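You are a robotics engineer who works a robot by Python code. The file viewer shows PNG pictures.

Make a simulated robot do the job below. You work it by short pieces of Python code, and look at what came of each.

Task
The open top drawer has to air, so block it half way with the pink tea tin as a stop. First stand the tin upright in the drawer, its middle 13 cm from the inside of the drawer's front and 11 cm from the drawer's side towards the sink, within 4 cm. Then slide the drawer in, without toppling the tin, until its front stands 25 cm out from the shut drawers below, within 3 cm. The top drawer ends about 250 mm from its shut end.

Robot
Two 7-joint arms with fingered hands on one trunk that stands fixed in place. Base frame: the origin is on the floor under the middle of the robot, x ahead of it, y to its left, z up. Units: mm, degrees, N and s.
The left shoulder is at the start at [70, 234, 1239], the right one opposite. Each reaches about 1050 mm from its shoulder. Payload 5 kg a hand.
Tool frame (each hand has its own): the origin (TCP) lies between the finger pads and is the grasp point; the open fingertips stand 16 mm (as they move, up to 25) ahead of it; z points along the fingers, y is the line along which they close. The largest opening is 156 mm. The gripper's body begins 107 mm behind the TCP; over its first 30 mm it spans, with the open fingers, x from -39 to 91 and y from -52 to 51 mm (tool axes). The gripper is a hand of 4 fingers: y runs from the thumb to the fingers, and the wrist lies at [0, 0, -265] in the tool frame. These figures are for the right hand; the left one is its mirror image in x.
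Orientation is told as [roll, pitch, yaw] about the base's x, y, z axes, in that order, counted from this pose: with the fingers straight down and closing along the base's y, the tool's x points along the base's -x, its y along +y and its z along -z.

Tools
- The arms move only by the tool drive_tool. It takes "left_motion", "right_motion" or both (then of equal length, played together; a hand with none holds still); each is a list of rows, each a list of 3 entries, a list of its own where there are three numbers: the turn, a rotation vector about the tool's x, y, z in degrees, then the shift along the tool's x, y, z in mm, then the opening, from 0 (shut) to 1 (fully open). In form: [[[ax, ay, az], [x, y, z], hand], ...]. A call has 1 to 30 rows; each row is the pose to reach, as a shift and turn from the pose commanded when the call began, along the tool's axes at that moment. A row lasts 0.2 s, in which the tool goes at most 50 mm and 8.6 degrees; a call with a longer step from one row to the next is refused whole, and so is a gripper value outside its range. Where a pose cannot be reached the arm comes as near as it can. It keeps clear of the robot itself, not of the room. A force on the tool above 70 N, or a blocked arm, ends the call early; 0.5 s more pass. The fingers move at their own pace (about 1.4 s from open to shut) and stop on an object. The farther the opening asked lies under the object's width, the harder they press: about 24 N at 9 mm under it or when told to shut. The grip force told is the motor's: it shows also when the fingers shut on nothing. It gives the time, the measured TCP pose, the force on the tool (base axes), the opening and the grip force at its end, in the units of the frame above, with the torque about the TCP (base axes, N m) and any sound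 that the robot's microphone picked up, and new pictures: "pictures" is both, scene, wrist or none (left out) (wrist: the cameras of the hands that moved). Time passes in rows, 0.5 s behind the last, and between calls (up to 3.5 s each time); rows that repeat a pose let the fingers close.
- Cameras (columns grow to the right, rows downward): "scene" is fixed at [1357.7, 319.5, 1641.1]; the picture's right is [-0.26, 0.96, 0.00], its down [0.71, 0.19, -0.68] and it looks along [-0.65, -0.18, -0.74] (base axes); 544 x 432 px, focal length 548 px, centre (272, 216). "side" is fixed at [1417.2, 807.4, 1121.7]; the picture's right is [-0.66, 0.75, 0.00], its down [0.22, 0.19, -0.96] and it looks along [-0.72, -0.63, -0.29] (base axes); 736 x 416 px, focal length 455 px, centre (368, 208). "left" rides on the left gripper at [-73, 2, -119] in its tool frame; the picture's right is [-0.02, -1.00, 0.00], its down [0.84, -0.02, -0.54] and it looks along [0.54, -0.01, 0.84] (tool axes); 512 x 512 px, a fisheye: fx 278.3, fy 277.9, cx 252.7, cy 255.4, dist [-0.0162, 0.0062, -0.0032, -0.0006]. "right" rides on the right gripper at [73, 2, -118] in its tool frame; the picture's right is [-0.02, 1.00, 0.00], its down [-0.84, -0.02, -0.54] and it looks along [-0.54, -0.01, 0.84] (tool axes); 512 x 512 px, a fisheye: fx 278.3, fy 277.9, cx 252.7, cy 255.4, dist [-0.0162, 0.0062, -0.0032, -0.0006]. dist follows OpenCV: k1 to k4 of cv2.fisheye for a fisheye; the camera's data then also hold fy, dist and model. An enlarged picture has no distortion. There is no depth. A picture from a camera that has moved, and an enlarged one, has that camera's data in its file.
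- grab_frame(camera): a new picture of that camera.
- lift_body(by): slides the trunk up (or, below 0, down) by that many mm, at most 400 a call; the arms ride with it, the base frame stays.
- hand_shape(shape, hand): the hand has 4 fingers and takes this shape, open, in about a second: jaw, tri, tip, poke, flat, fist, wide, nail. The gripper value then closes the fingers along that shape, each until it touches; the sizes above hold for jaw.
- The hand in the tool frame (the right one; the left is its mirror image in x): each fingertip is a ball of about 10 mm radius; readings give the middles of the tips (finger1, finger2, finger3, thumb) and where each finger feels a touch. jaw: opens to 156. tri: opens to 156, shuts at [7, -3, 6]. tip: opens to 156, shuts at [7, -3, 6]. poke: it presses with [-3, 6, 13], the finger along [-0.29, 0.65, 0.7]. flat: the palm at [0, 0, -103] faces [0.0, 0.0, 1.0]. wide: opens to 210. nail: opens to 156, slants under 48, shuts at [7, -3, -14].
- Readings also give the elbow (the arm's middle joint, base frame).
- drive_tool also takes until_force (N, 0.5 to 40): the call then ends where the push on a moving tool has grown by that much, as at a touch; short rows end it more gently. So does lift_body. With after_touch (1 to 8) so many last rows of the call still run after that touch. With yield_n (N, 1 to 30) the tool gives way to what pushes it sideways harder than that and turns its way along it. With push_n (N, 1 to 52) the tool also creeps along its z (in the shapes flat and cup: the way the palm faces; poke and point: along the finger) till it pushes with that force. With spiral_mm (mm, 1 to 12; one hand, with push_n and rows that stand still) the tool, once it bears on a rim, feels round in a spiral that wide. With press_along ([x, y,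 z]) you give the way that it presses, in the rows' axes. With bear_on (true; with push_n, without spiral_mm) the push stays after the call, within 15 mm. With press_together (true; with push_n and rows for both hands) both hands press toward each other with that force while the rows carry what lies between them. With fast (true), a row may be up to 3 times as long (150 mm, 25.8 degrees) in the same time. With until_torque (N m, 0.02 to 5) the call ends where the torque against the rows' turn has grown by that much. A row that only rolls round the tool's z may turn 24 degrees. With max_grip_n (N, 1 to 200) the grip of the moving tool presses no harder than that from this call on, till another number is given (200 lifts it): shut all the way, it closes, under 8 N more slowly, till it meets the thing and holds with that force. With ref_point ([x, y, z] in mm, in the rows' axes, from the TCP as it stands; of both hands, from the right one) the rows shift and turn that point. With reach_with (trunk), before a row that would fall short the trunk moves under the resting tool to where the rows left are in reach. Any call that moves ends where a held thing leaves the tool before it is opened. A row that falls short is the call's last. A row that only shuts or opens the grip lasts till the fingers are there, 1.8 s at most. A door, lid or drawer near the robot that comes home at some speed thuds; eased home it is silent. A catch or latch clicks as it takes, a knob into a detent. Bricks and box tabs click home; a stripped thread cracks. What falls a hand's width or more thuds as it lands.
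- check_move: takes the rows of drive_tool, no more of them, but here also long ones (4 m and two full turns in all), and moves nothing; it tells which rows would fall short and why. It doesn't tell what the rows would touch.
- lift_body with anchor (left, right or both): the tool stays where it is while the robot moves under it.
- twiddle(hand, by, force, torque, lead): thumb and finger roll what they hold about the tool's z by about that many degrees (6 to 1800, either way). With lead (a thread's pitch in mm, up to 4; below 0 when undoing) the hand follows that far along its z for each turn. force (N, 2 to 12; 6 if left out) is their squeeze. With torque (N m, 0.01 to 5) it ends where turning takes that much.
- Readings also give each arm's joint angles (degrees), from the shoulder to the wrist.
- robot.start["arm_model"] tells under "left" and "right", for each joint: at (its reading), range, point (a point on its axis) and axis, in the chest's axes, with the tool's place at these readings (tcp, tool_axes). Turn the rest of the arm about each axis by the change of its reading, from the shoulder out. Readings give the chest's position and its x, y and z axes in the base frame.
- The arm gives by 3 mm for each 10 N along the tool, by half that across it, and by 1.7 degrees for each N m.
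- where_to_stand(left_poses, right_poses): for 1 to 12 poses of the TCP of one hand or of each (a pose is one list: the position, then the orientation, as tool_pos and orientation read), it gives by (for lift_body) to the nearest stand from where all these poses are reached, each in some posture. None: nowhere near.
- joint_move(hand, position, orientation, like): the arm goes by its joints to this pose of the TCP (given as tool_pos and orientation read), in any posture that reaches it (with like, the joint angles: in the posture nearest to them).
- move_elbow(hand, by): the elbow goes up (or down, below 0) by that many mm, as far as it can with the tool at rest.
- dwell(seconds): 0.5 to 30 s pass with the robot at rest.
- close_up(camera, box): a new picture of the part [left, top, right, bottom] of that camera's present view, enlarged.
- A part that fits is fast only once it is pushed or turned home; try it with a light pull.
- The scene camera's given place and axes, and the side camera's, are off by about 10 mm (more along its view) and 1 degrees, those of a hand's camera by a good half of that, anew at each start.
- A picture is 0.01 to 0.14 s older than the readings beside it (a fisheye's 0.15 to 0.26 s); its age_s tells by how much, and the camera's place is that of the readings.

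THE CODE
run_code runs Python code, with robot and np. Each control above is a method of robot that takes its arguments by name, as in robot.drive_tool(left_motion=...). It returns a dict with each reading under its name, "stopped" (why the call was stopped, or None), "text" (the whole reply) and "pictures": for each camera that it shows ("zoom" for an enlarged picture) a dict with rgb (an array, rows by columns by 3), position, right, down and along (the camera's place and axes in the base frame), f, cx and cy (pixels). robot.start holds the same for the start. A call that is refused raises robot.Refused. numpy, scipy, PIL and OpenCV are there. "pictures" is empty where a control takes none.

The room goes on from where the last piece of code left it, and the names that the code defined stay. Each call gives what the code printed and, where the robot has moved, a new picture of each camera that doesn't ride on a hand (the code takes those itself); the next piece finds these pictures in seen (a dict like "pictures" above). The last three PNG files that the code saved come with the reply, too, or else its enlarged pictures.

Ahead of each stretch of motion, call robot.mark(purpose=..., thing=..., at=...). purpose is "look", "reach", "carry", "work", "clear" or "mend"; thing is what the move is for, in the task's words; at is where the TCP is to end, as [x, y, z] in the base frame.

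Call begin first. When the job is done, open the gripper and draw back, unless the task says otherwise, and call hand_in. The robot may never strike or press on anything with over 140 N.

Request:
begin()

```text
The code runs in /workdir/runs/start0.
t: 0.0
left_tool_pos: [576.9, 407.6, 1140.0]
left_orientation: [0.1, 0.0, 0.0]
left_force: [-0.4, -0.4, -0.2]
left_ft_torque: [0.01, 0.02, 0.0]
left_finger_gap: 156.0
left_gripper_force: 0.0
left_shape: jaw
left_fingertips: [[-21.9, 89.3, 5.5], [21.6, 87.7, 6.5], [22.3, -87.5, 5.6], [-22.0, -88.7, 5.8]]
left_joint angles: [78.2, 69.2, -53.6, 88.8, -95.2, 115.2, -72.9]
left_elbow: [221.1, 554.3, 1231.0]
right_tool_pos: [661.1, -103.9, 1117.6]
right_orientation: [0.0, 0.0, 0.0]
right_force: [-0.4, 0.8, -0.4]
right_ft_torque: [0.0, 0.02, -0.01]
right_finger_gap: 155.9
right_gripper_force: 0.0
right_shape: jaw
right_fingertips: [[22.6, 86.9, 5.6], [-22.3, 87.1, 5.9], [-22.2, -87.2, 5.9], [21.9, -87.4, 6.1]]
right_joint angles: [85.2, 30.9, -63.2, 75.0, -100.9, 112.2, 131.0]
right_elbow: [385.3, -390.4, 1227.8]
trunk travel left (down, up): [-625.0, 315.0]
chest position: [-0.5, -0.1, 1239.3]
chest axes: [[1.0, 0.0002, -0.0002], [-0.0002, 1.0, -0.0001], [0.0002, 0.0001, 1.0]]
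at 0 s; pictures: scene, side
```

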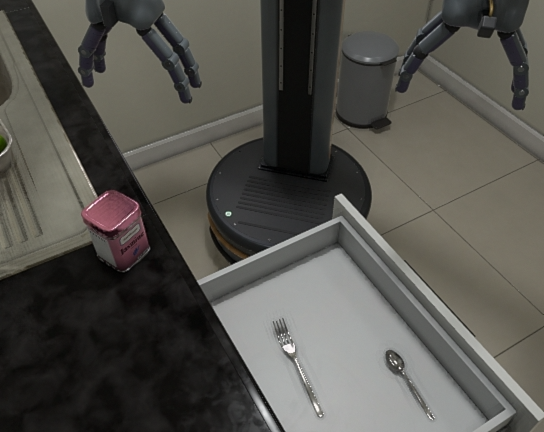

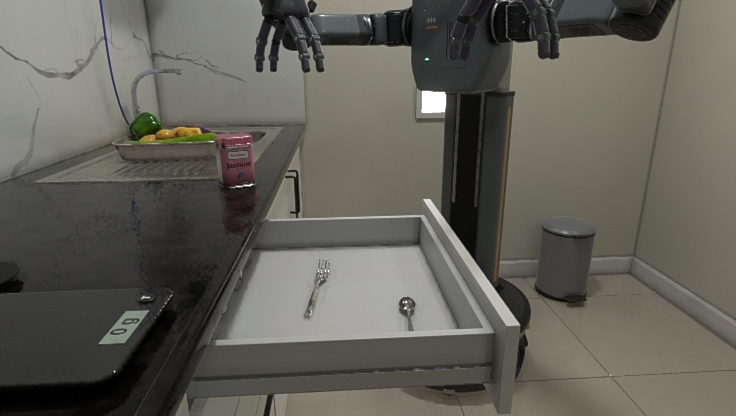

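```python
print(robot.start.keys())
for k,v in robot.start['pictures'].items():
    print(k,{a:b for a,b in v.items() if a!='rgb'})
print(robot.start['arm_model'])
from PIL import Image
import cv2
S=robot.grab_frame(camera='scene')['pictures']
print(S.keys())
z1=robot.close_up(camera='scene',box=[60,170,180,290])
z2=robot.close_up(camera='side',box=[190,110,290,210])
z3=robot.close_up(camera='scene',box=[170,170,544,432])
for z in (z1,z2,z3):
    for k,v in z['pictures'].items():
        print(k,v['rgb'].shape,{a:b for a,b in v.items() if a!='rgb'})
```

```text
dict_keys(['stopped', 'text', 't', 'left_tool_pos', 'left_orientation', 'left_force', 'left_ft_torque', 'left_finger_gap', 'left_gripper_force', 'left_shape', 'left_fingertips', 'left_joint angles', 'left_elbow', 'right_tool_pos', 'right_orientation', 'right_force', 'right_ft_torque', 'right_finger_gap', 'right_gripper_force', 'right_shape', 'right_fingertips', 'right_joint angles', 'right_elbow', 'trunk travel left (down, up)', 'chest position', 'chest axes', 'pictures', 'arm_model'])
scene {'position': array([1357.7,  319.5, 1641.1]), 'right': array([-0.2638,  0.9646,  0.    ]), 'down': array([ 0.7115,  0.1946, -0.6752]), 'along': array([-0.6513, -0.1781, -0.7376]), 'f': 548.2, 'cx': 272.0, 'cy': 216.0, 'age_s': 0.097}
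right {'position': array([ 586.7, -102. , 1236.1]), 'right': array([ 0.0223,  0.9997, -0.0022]), 'down': array([ 0.8386, -0.0176,  0.5444]), 'along': array([ 0.5443, -0.014 , -0.8388]), 'f': 278.3, 'cx': 252.7, 'cy': 255.4, 'fy': 277.9, 'dist': array([-0.0162,  0.0062, -0.0032, -0.0006]), 'model': 'fisheye', 'age_s': 0.229}
left {'position': array([ 650.1,  408.8, 1257.3]), 'right': array([ 2.490e-02, -9.997e-01, -6.000e-04]), 'down': array([-0.8388, -0.0213,  0.5441]), 'along': array([-0.544, -0.013, -0.839]), 'f': 278.3, 'cx': 252.7, 'cy': 255.4, 'fy': 277.9, 'dist': array([-0.0162,  0.0062, -0.0032, -0.0006]), 'model': 'fisheye', 'age_s': 0.225}
side {'position': array([1417.2,  807.4, 1121.7]), 'right': array([-0.6558,  0.7549,  0.    ]), 'down': array([ 0.2172,  0.1887, -0.9577]), 'along': array([-0.723 , -0.6281, -0.2877]), 'f': 454.6, 'cx': 368.0, 'cy': 208.0, 'age_s': 0.088}
{'left': {'at': [78.19, 69.24, -53.59, 88.82, -95.16, 115.16, -72.89], 'range': [[-66.0, 170.0], [-23.0, 147.0], [-147.0, 147.0], [2.0, 144.0], [-164.0, 164.0], [-115.0, 115.0], [-172.0, 172.0]], 'point': [[69.8, 156.8, 0.1], [69.8, 233.4, 0.1], [106.4, 332.0, -7.5], [219.9, 552.7, -11.3], [347.7, 547.6, 43.6], [576.3, 406.2, 165.9], [576.3, 406.2, 110.9]], 'axis': [[0.0, -1.0, -0.0001], [0.2045, -0.0001, 0.9789], [-0.347, -0.9351, 0.0724], [0.3788, -0.2103, -0.9013], [-0.8649, 0.2661, -0.4256], [0.294, 0.9558, 0.0002], [-0.0005, -0.0001, 1.0]], 'slides': [False, False, False, False, False, False, False], 'tcp': [576.4, 406.3, -98.7], 'tool_axes': [[-1.0, -0.0003, -0.0005], [-0.0003, 1.0, 0.0001], [0.0005, 0.0001, -1.0]]}, 'right': {'at': [85.25, 30.91, -63.23, 75.0, -100.9, 112.24, 130.96], 'range': [[-66.0, 170.0], [-23.0, 147.0], [-147.0, 147.0], [2.0, 144.0], [-164.0, 164.0], [-115.0, 115.0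], [-172.0, 172.0]], 'point': [[69.8, -157.1, 0.1], [69.8, -233.7, 0.1], [159.9, -287.9, -7.4], [386.5, -389.1, -11.4], [503.9, -329.8, 34.1], [660.2, -104.2, 142.9], [660.2, -104.2, 87.9]], 'axis': [[0.0, -1.0, -0.0001], [-0.0826, 0.0001, -0.9966], [0.855, -0.5137, -0.071], [-0.1568, -0.3865, 0.9089], [0.6988, 0.6069, 0.3787], [-0.6557, 0.7551, -0.0001], [0.0002, 0.0001, -1.0]], 'slides': [False, False, False, False, False, False, False], 'tcp': [660.3, -104.2, -121.7], 'tool_axes': [[-1.0, -0.0003, -0.0002], [-0.0003, 1.0, 0.0001], [0.0002, 0.0001, -1.0]]}}
dict_keys(['scene'])
zoom (432, 544, 3) {'position': array([1357.7,  319.5, 1641.1]), 'right': array([-0.2638,  0.9646,  0.    ]), 'down': array([ 0.7115,  0.1946, -0.6752]), 'along': array([-0.6513, -0.1781, -0.7376]), 'f': 1973.4, 'cx': 819.2, 'cy': 165.6, 'age_s': 0.097}
zoom (416, 736, 3) {'position': array([1417.2,  807.4, 1121.7]), 'right': array([-0.6558,  0.7549,  0.    ]), 'down': array([ 0.2172,  0.1887, -0.9577]), 'along': array([-0.723 , -0.6281, -0.2877]), 'f': 1891.3, 'cx': 900.5, 'cy': 407.7, 'age_s': 0.088}
zoom (432, 544, 3) {'position': array([1357.7,  319.5, 1641.1]), 'right': array([-0.2638,  0.9646,  0.    ]), 'down': array([ 0.7115,  0.1946, -0.6752]), 'along': array([-0.6513, -0.1781, -0.7376]), 'f': 797.3, 'cx': 148.4, 'cy': 117.8, 'age_s': 0.097}
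at 0 s; pictures: 003_zoom.png, 004_zoom.png, 005_zoom.png
```

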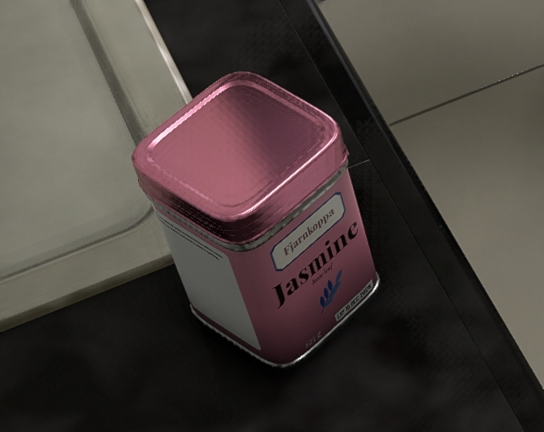

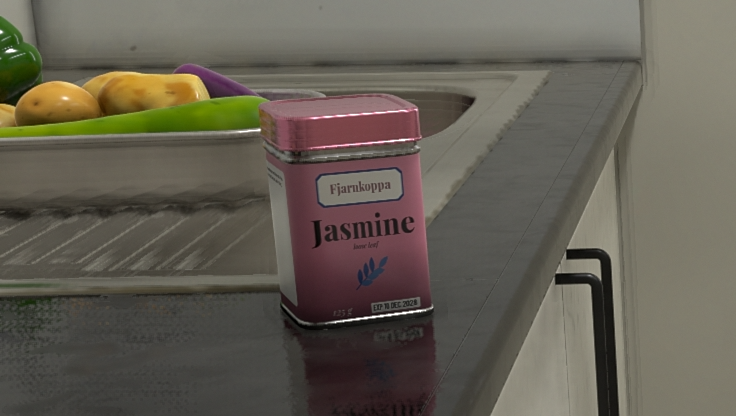

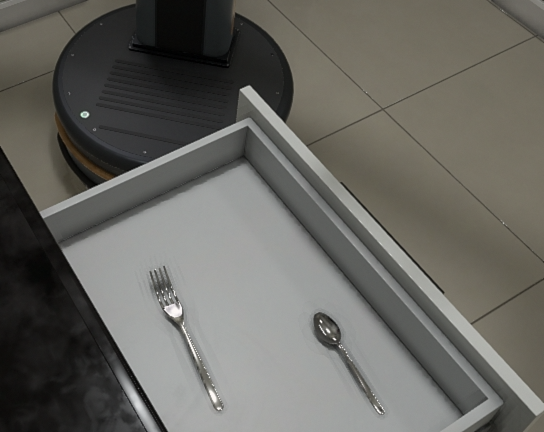

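```python
P={}
for c in ('scene','side','left','right'):
    P[c]=robot.grab_frame(camera=c)['pictures'][c]
def save(p,name,s=2):
    im=Image.fromarray(p['rgb']); im=im.resize((im.width*s,im.height*s),Image.LANCZOS); im.save(name)
save(P['left'],'l.png'); save(P['right'],'r.png'); save(P['side'],'s.png')
```

```text
at 0 s; pictures: l.png, r.png, s.png
```

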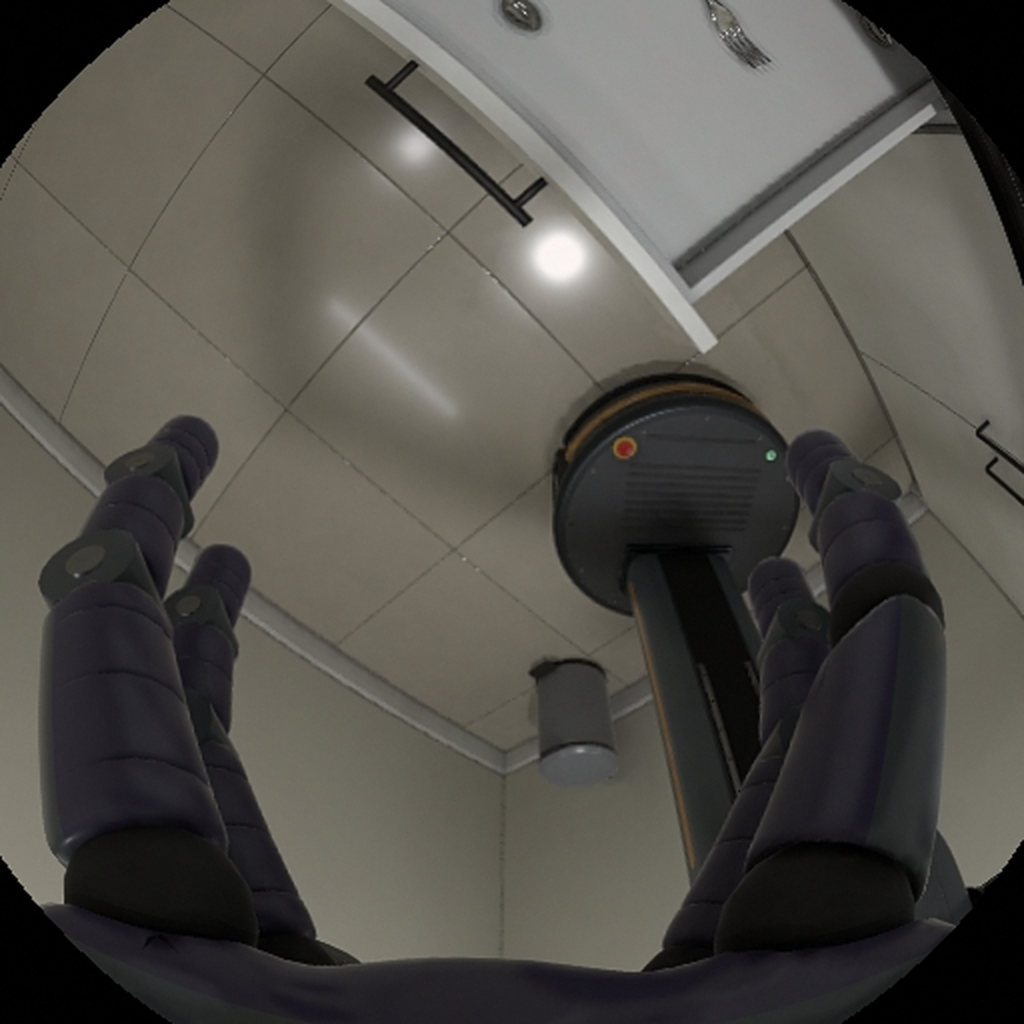

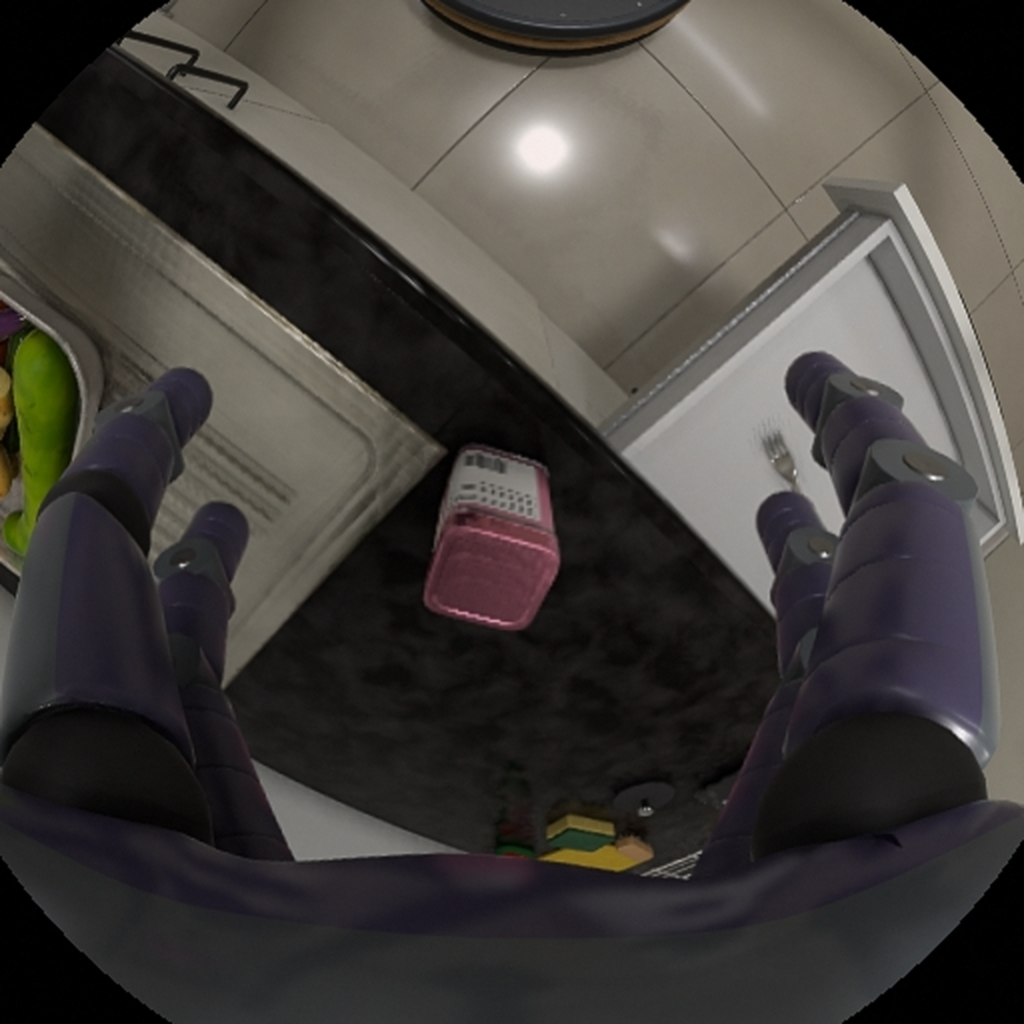

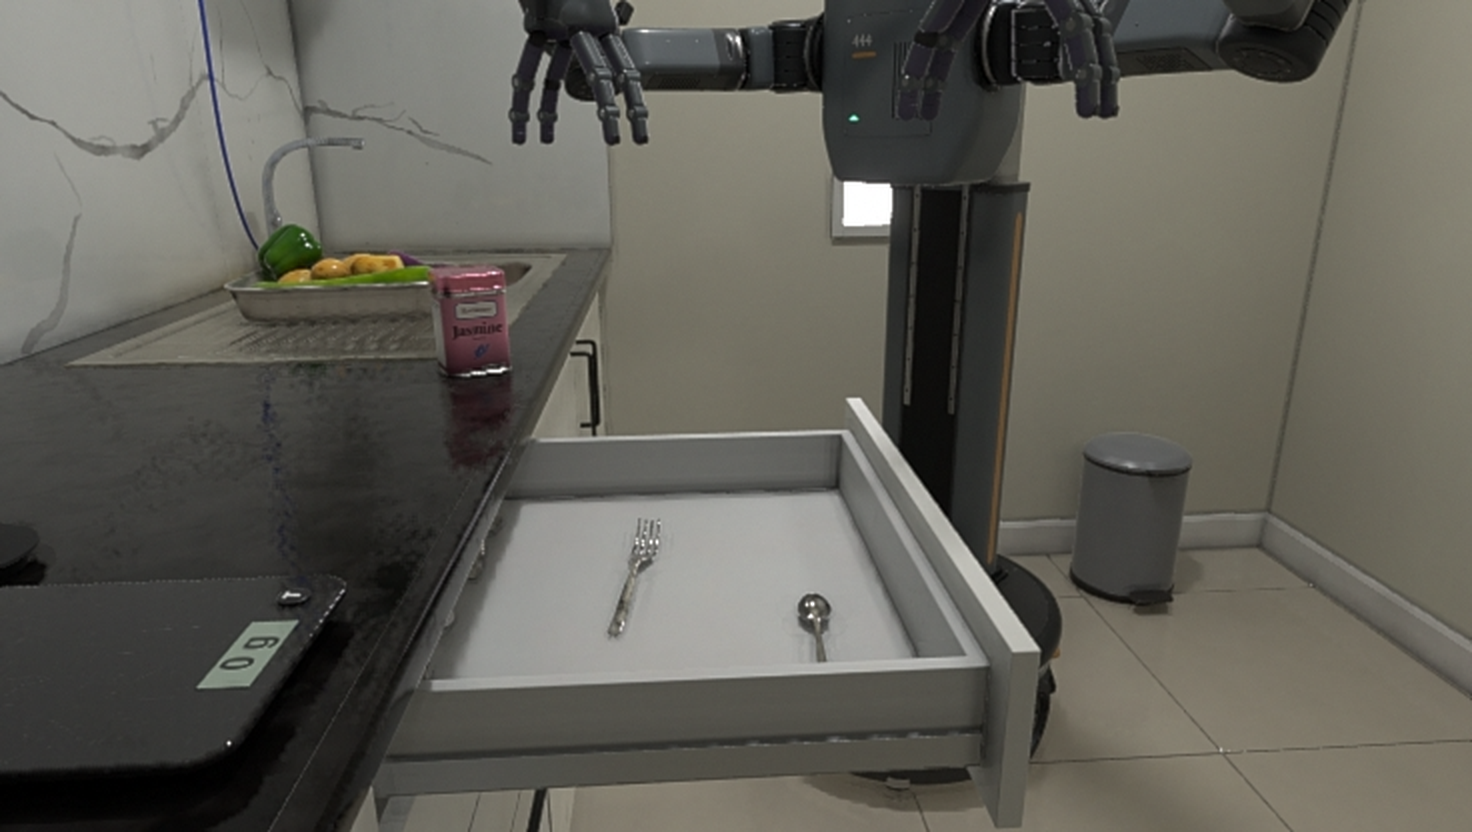

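```python
Z={}
def zoom(name,cam,box):
    p=robot.close_up(camera=cam,box=box)['pictures']['zoom']; Z[name]=p; p['cam']=cam
    print(name,p['rgb'].shape,{a:b for a,b in p.items() if a!='rgb'})
    return p
def grid(name,out=None,s=2,step=50):
    p=Z[name] if isinstance(name,str) else name
    im=cv2.resize(p['rgb'],None,fx=s,fy=s,interpolation=cv2.INTER_CUBIC).copy()
    H,W=p['rgb'].shape[:2]
    for x in range(0,W,step):
        cv2.line(im,(x*s,0),(x*s,8),(255,255,0),1); cv2.putText(im,str(x),(x*s+2,20),0,0.4,(255,255,0),1)
    for y in range(0,H,step):
        cv2.line(im,(0,y*s),(8,y*s),(255,255,0),1); cv2.putText(im,str(y),(10,y*s+4),0,0.4,(255,255,0),1)
    Image.fromarray(im).save(out or name+'.png')
zoom('scA','scene',[290,180,400,270]); grid('scA')
zoom('siA','side',[380,185,500,260]); grid('siA')
zoom('leA','left',[290,90,400,200]); grid('leA')
```

```text
scA (432, 544, 3) {'position': array([1357.7,  319.5, 1641.1]), 'right': array([-0.2638,  0.9646,  0.    ]), 'down': array([ 0.7115,  0.1946, -0.6752]), 'along': array([-0.6513, -0.1781, -0.7376]), 'f': 2631.2, 'cx': -78.4, 'cy': 172.8, 'age_s': 0.097, 'cam': 'scene'}
siA (416, 736, 3) {'position': array([1417.2,  807.4, 1121.7]), 'right': array([-0.6558,  0.7549,  0.    ]), 'down': array([ 0.2172,  0.1887, -0.9577]), 'along': array([-0.723 , -0.6281, -0.2877]), 'f': 2521.7, 'cx': -31.4, 'cy': 127.6, 'age_s': 0.088, 'cam': 'side'}
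leA (512, 512, 3) {'position': array([ 650.1,  408.8, 1257.3]), 'right': array([ 2.490e-02, -9.997e-01, -6.000e-04]), 'down': array([-0.8388, -0.0213,  0.5441]), 'along': array([-0.544, -0.013, -0.839]), 'f': 895.5, 'cx': -114.1, 'cy': 694.0, 'age_s': 0.225, 'cam': 'left'}
at 0 s; pictures: scA.png, siA.png, leA.png
```

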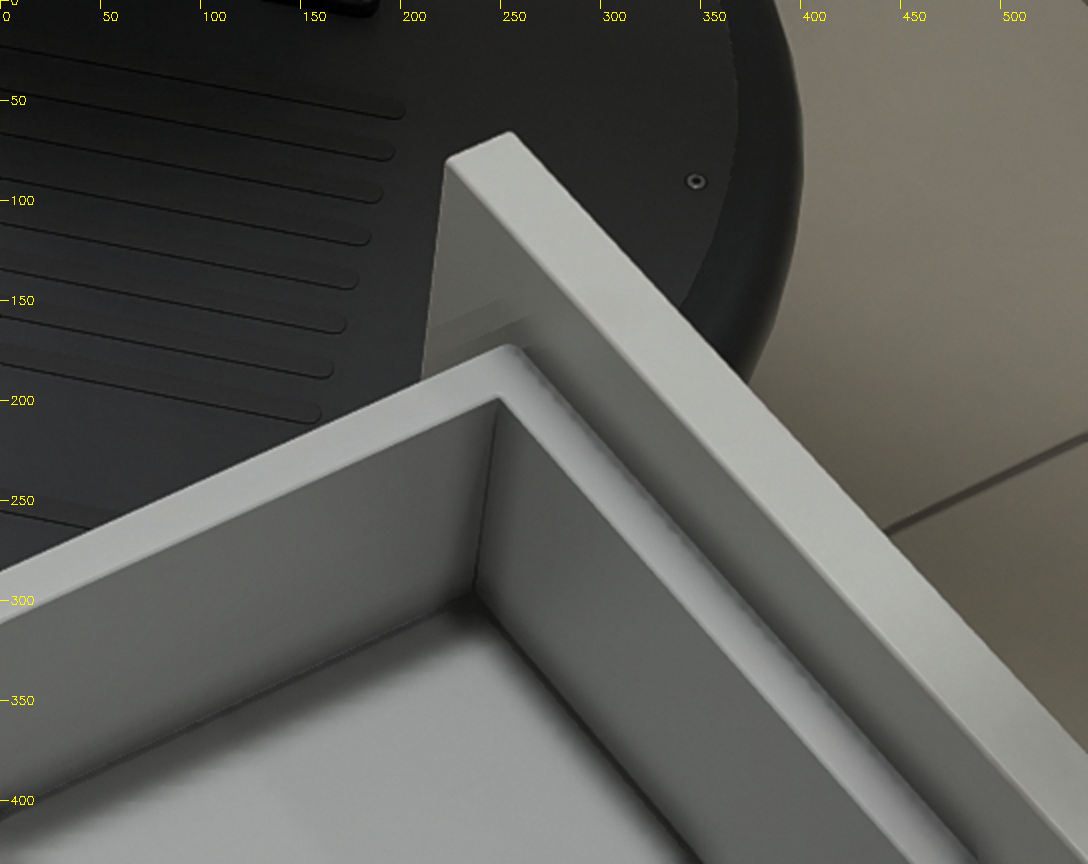

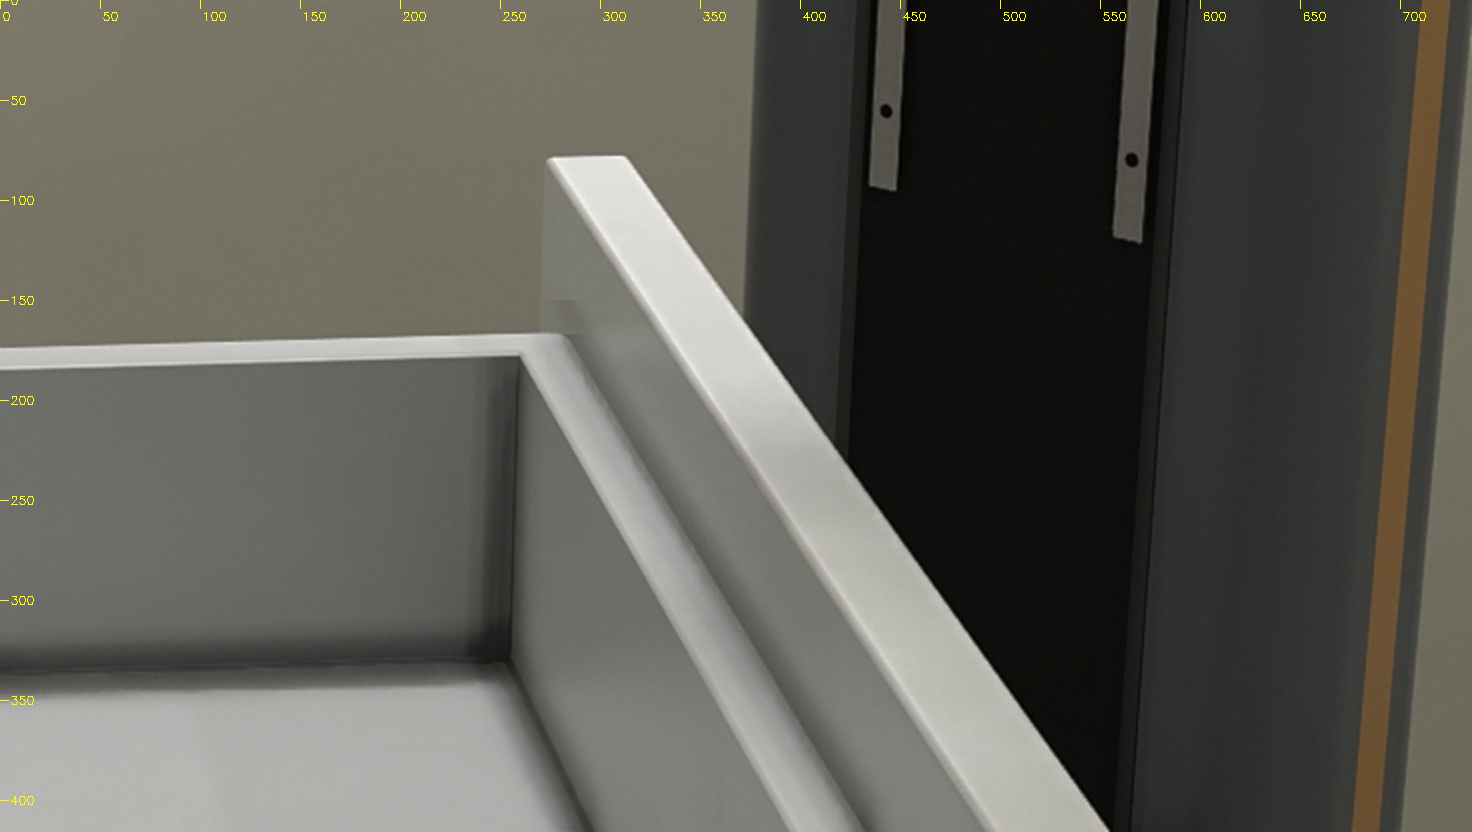

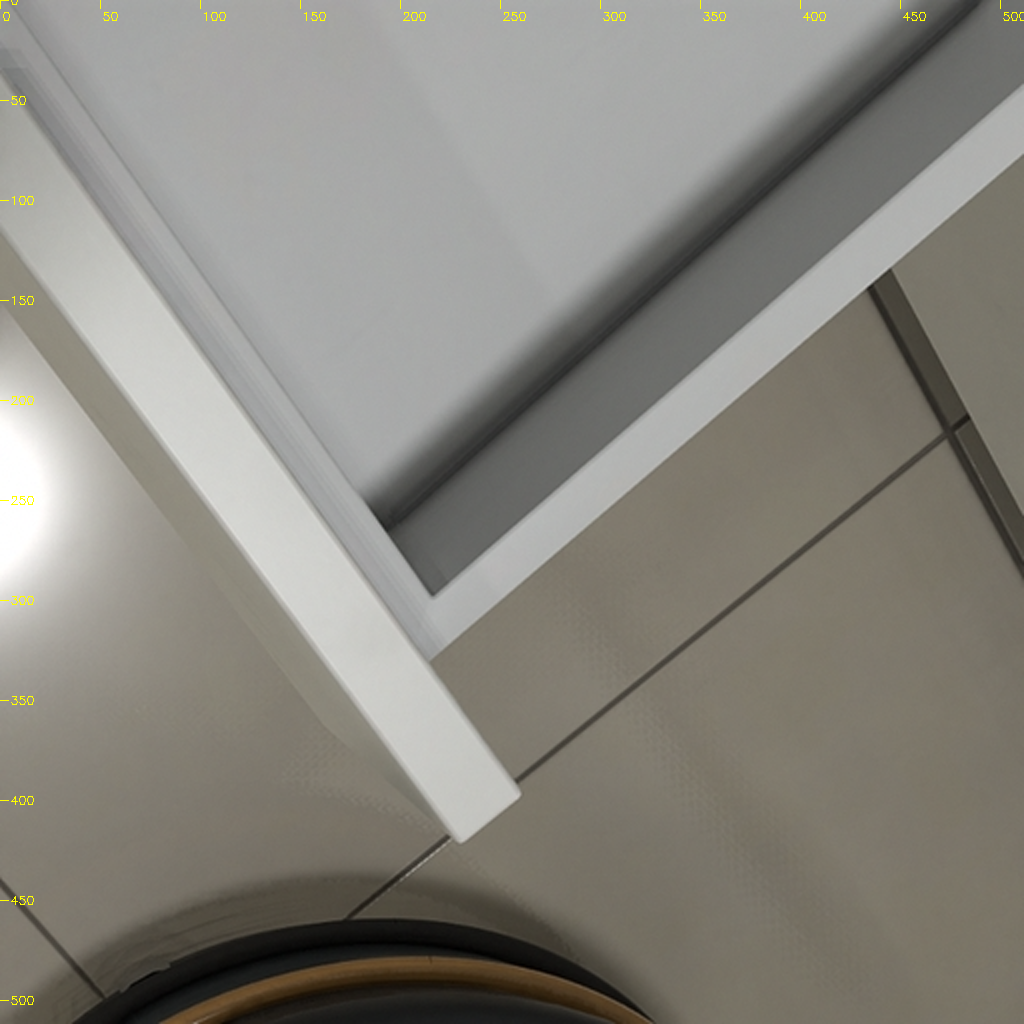

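```python
zoom('scB','scene',[440,350,544,432]); grid('scB')
zoom('siB','side',[430,300,550,416]); grid('siB')
zoom('riA','right',[390,70,480,160]); grid('riA')
```

```text
scB (432, 544, 3) {'position': array([1357.7,  319.5, 1641.1]), 'right': array([-0.2638,  0.9646,  0.    ]), 'down': array([ 0.7115,  0.1946, -0.6752]), 'along': array([-0.6513, -0.1781, -0.7376]), 'f': 2867.3, 'cx': -878.8, 'cy': -697.8, 'age_s': 0.097, 'cam': 'scene'}
siB (416, 736, 3) {'position': array([1417.2,  807.4, 1121.7]), 'right': array([-0.6558,  0.7549,  0.    ]), 'down': array([ 0.2172,  0.1887, -0.9577]), 'along': array([-0.723 , -0.6281, -0.2877]), 'f': 1630.4, 'cx': -69.5, 'cy': -329.9, 'age_s': 0.088, 'cam': 'side'}
riA (512, 512, 3) {'position': array([ 586.7, -102. , 1236.1]), 'right': array([ 0.0223,  0.9997, -0.0022]), 'down': array([ 0.8386, -0.0176,  0.5444]), 'along': array([ 0.5443, -0.014 , -0.8388]), 'f': 598.5, 'cx': -339.6, 'cy': 721.5, 'age_s': 0.229, 'cam': 'right'}
at 0 s; pictures: scB.png, siB.png, riA.png
```

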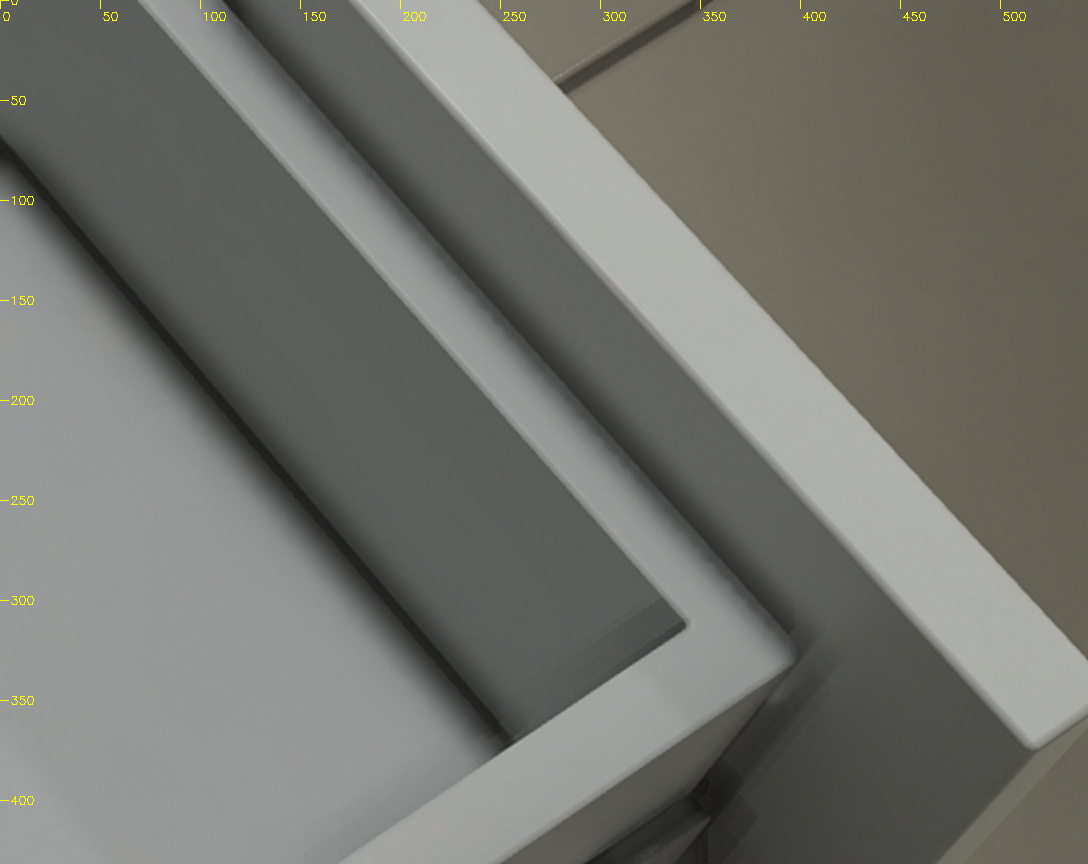

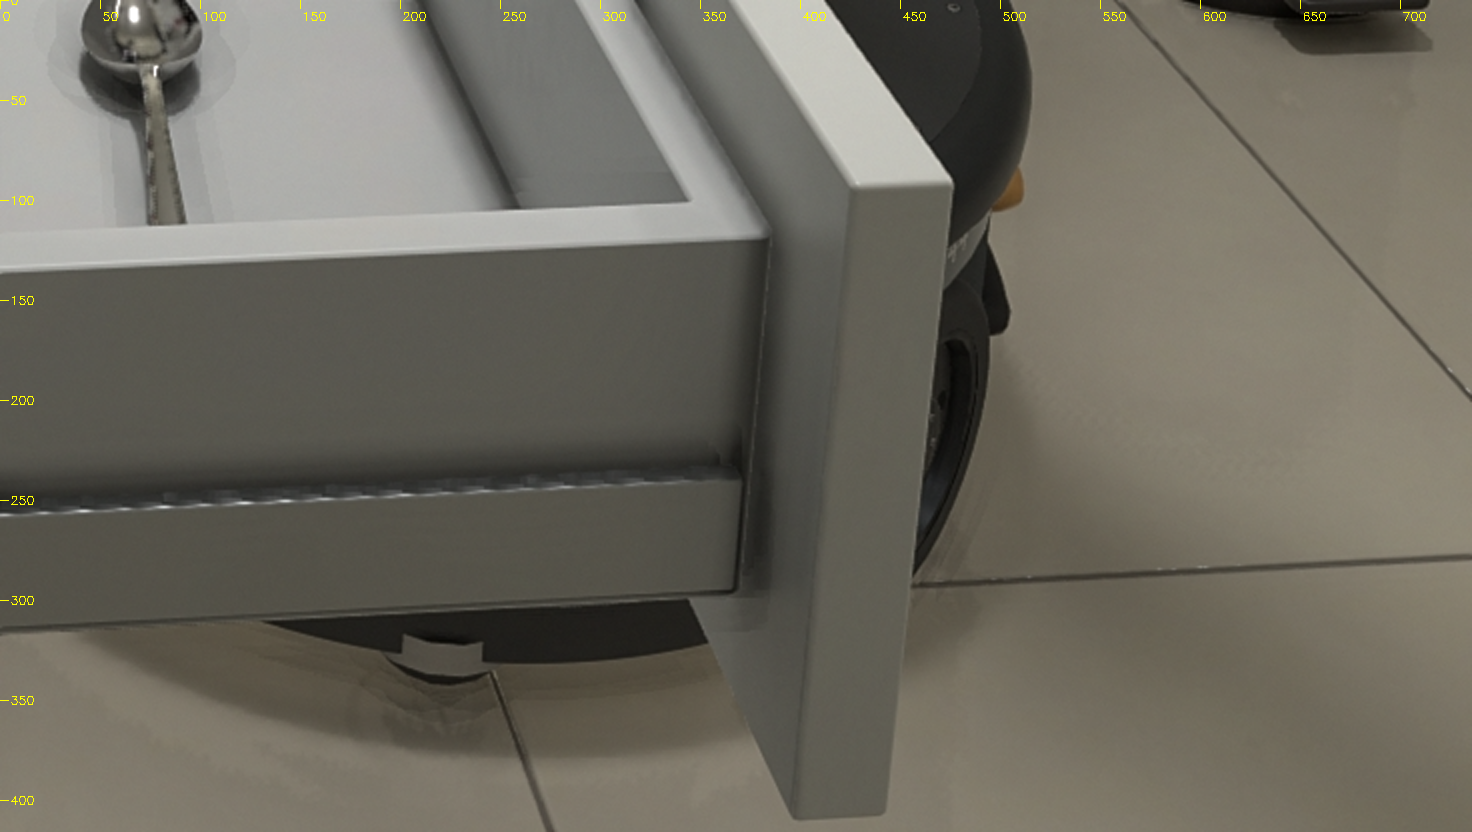

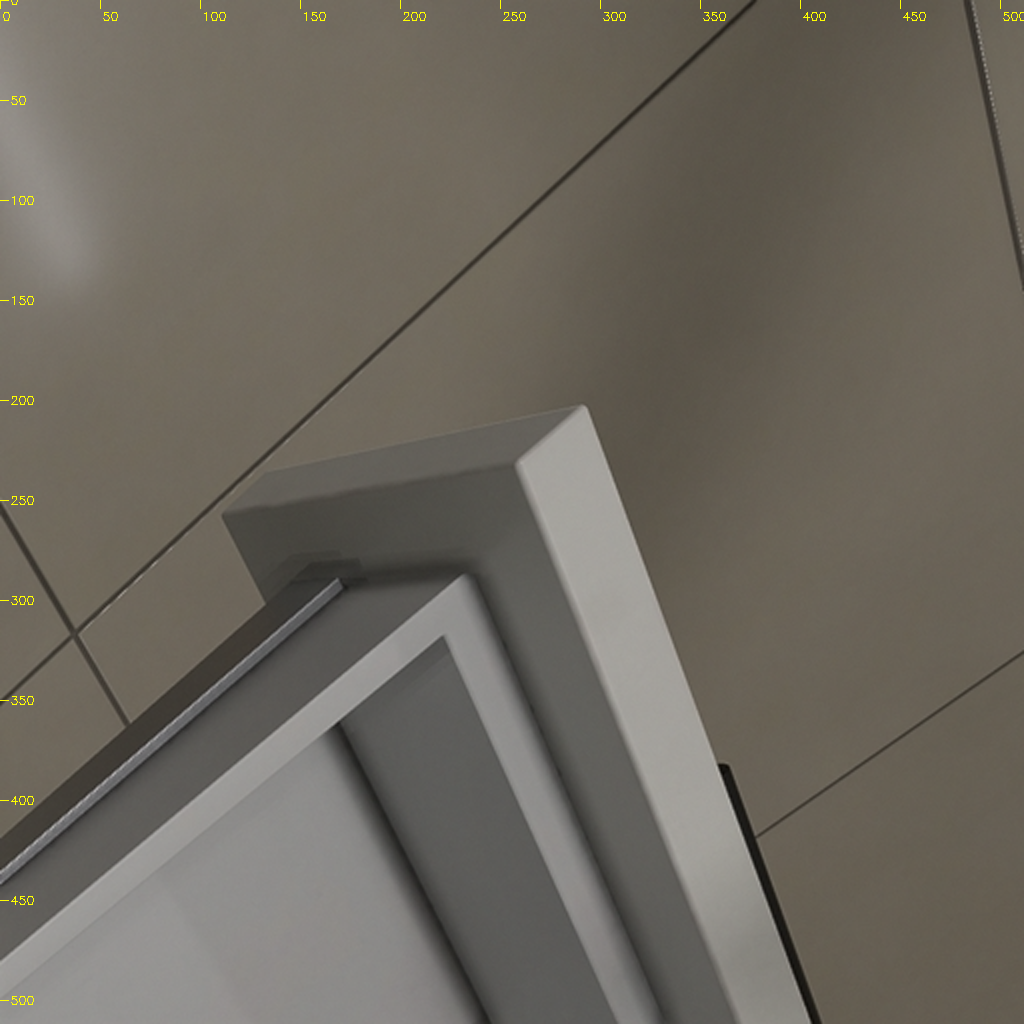

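```python
zoom('scH','scene',[60,0,220,120]); grid('scH')
zoom('siH','side',[240,10,350,85]); grid('siH')
zoom('riT','right',[190,205,310,325]); grid('riT')
```

```text
scH (432, 544, 3) {'position': array([1357.7,  319.5, 1641.1]), 'right': array([-0.2638,  0.9646,  0.    ]), 'down': array([ 0.7115,  0.1946, -0.6752]), 'along': array([-0.6513, -0.1781, -0.7376]), 'f': 1863.8, 'cx': 720.8, 'cy': 734.4, 'age_s': 0.097, 'cam': 'scene'}
siH (416, 736, 3) {'position': array([1417.2,  807.4, 1121.7]), 'right': array([-0.6558,  0.7549,  0.    ]), 'down': array([ 0.2172,  0.1887, -0.9577]), 'along': array([-0.723 , -0.6281, -0.2877]), 'f': 2521.7, 'cx': 772.9, 'cy': 1098.2, 'age_s': 0.088, 'cam': 'side'}
riT (512, 512, 3) {'position': array([ 586.7, -102. , 1236.1]), 'right': array([ 0.0223,  0.9997, -0.0022]), 'down': array([ 0.8386, -0.0176,  0.5444]), 'along': array([ 0.5443, -0.014 , -0.8388]), 'f': 1140.7, 'cx': 267.7, 'cy': 213.6, 'age_s': 0.229, 'cam': 'right'}
at 0 s; pictures: scH.png, siH.png, riT.png
```

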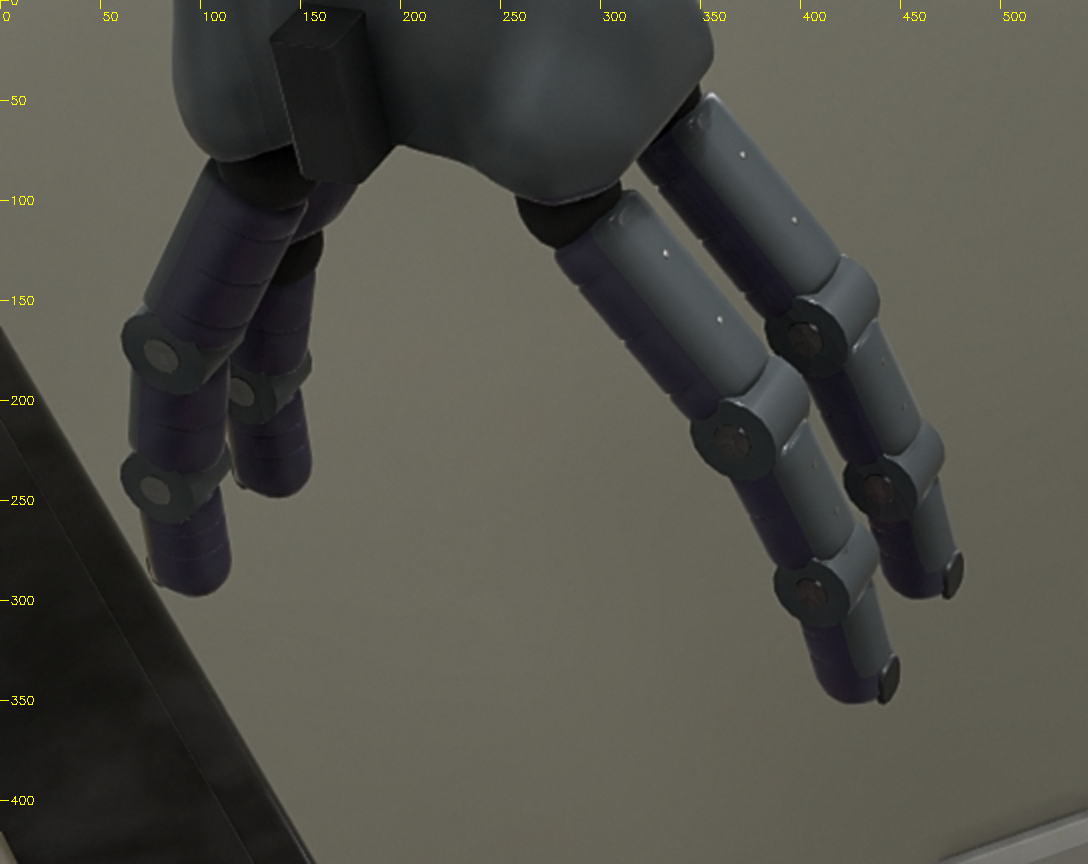

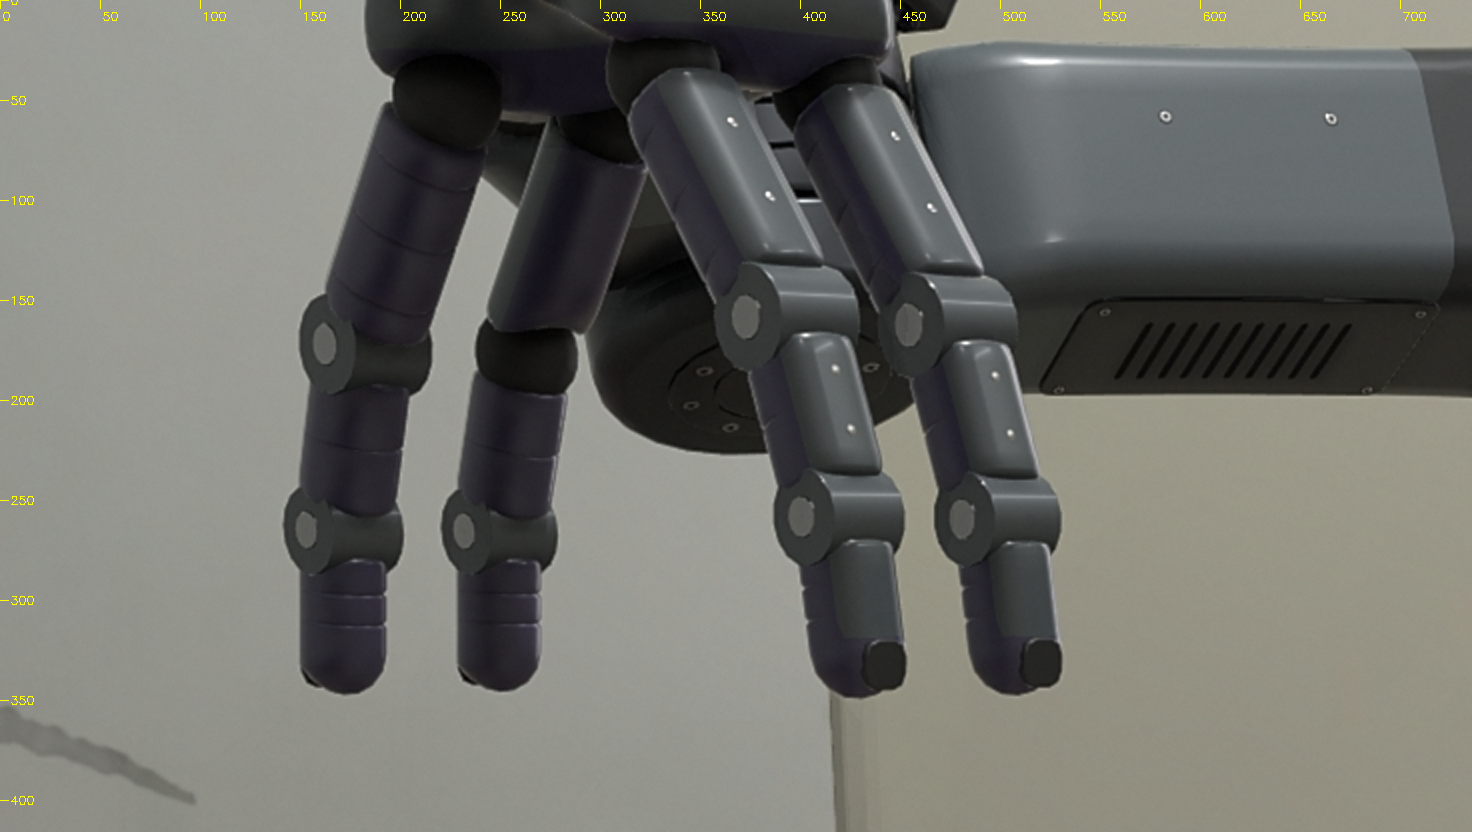

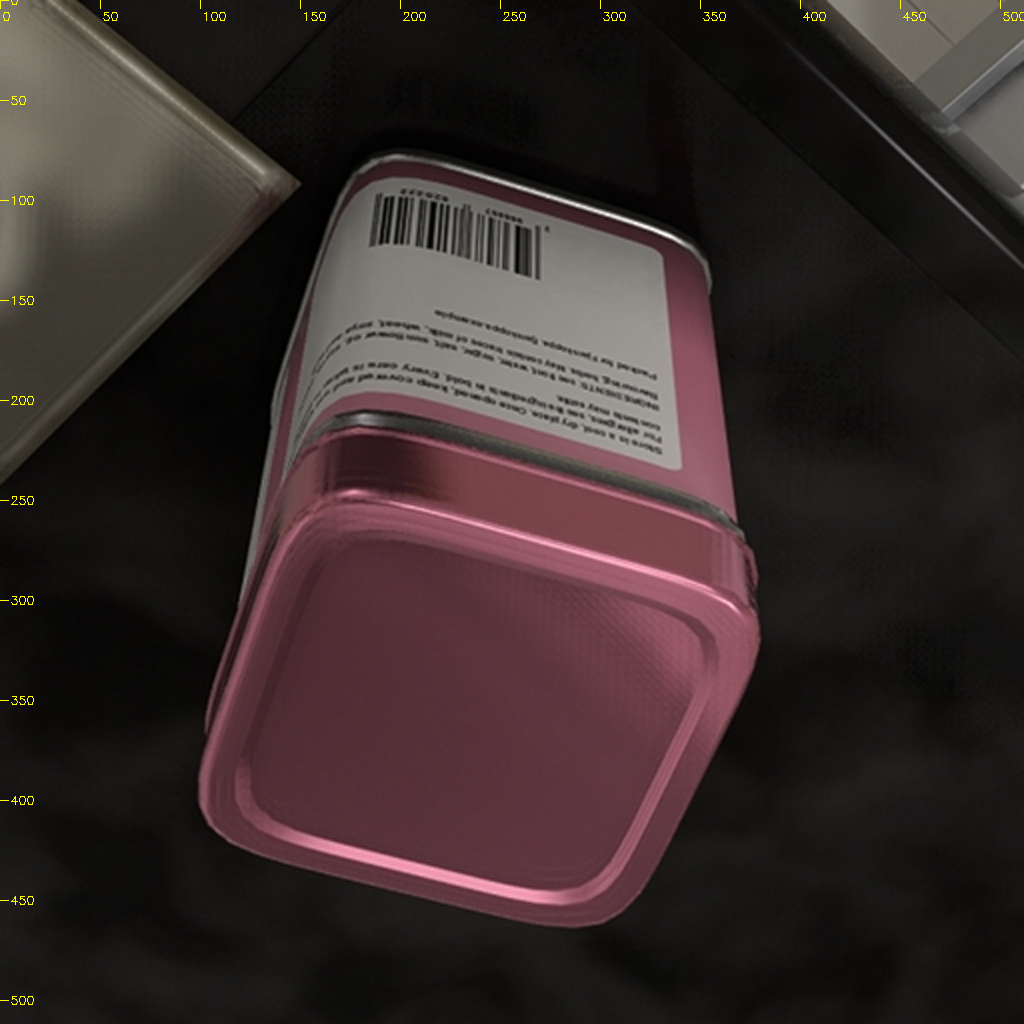

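```python
zoom('scH2','scene',[384,0,544,127]); grid('scH2')
zoom('siH2','side',[440,0,570,75]); grid('siH2')
zoom('leH','left',[160,0,300,140]); grid('leH')
```

```text
scH2 (432, 544, 3) {'position': array([1357.7,  319.5, 1641.1]), 'right': array([-0.2638,  0.9646,  0.    ]), 'down': array([ 0.7115,  0.1946, -0.6752]), 'along': array([-0.6513, -0.1781, -0.7376]), 'f': 1863.8, 'cx': -380.8, 'cy': 734.4, 'age_s': 0.097, 'cam': 'scene'}
siH2 (416, 736, 3) {'position': array([1417.2,  807.4, 1121.7]), 'right': array([-0.6558,  0.7549,  0.    ]), 'down': array([ 0.2172,  0.1887, -0.9577]), 'along': array([-0.723 , -0.6281, -0.2877]), 'f': 2521.7, 'cx': -391.9, 'cy': 1153.7, 'age_s': 0.088, 'cam': 'side'}
leH (512, 512, 3) {'position': array([ 650.1,  408.8, 1257.3]), 'right': array([ 2.490e-02, -9.997e-01, -6.000e-04]), 'down': array([-0.8388, -0.0213,  0.5441]), 'along': array([-0.544, -0.013, -0.839]), 'f': 516.1, 'cx': 324.9, 'cy': 740.7, 'age_s': 0.225, 'cam': 'left'}
at 0 s; pictures: scH2.png, siH2.png, leH.png
```

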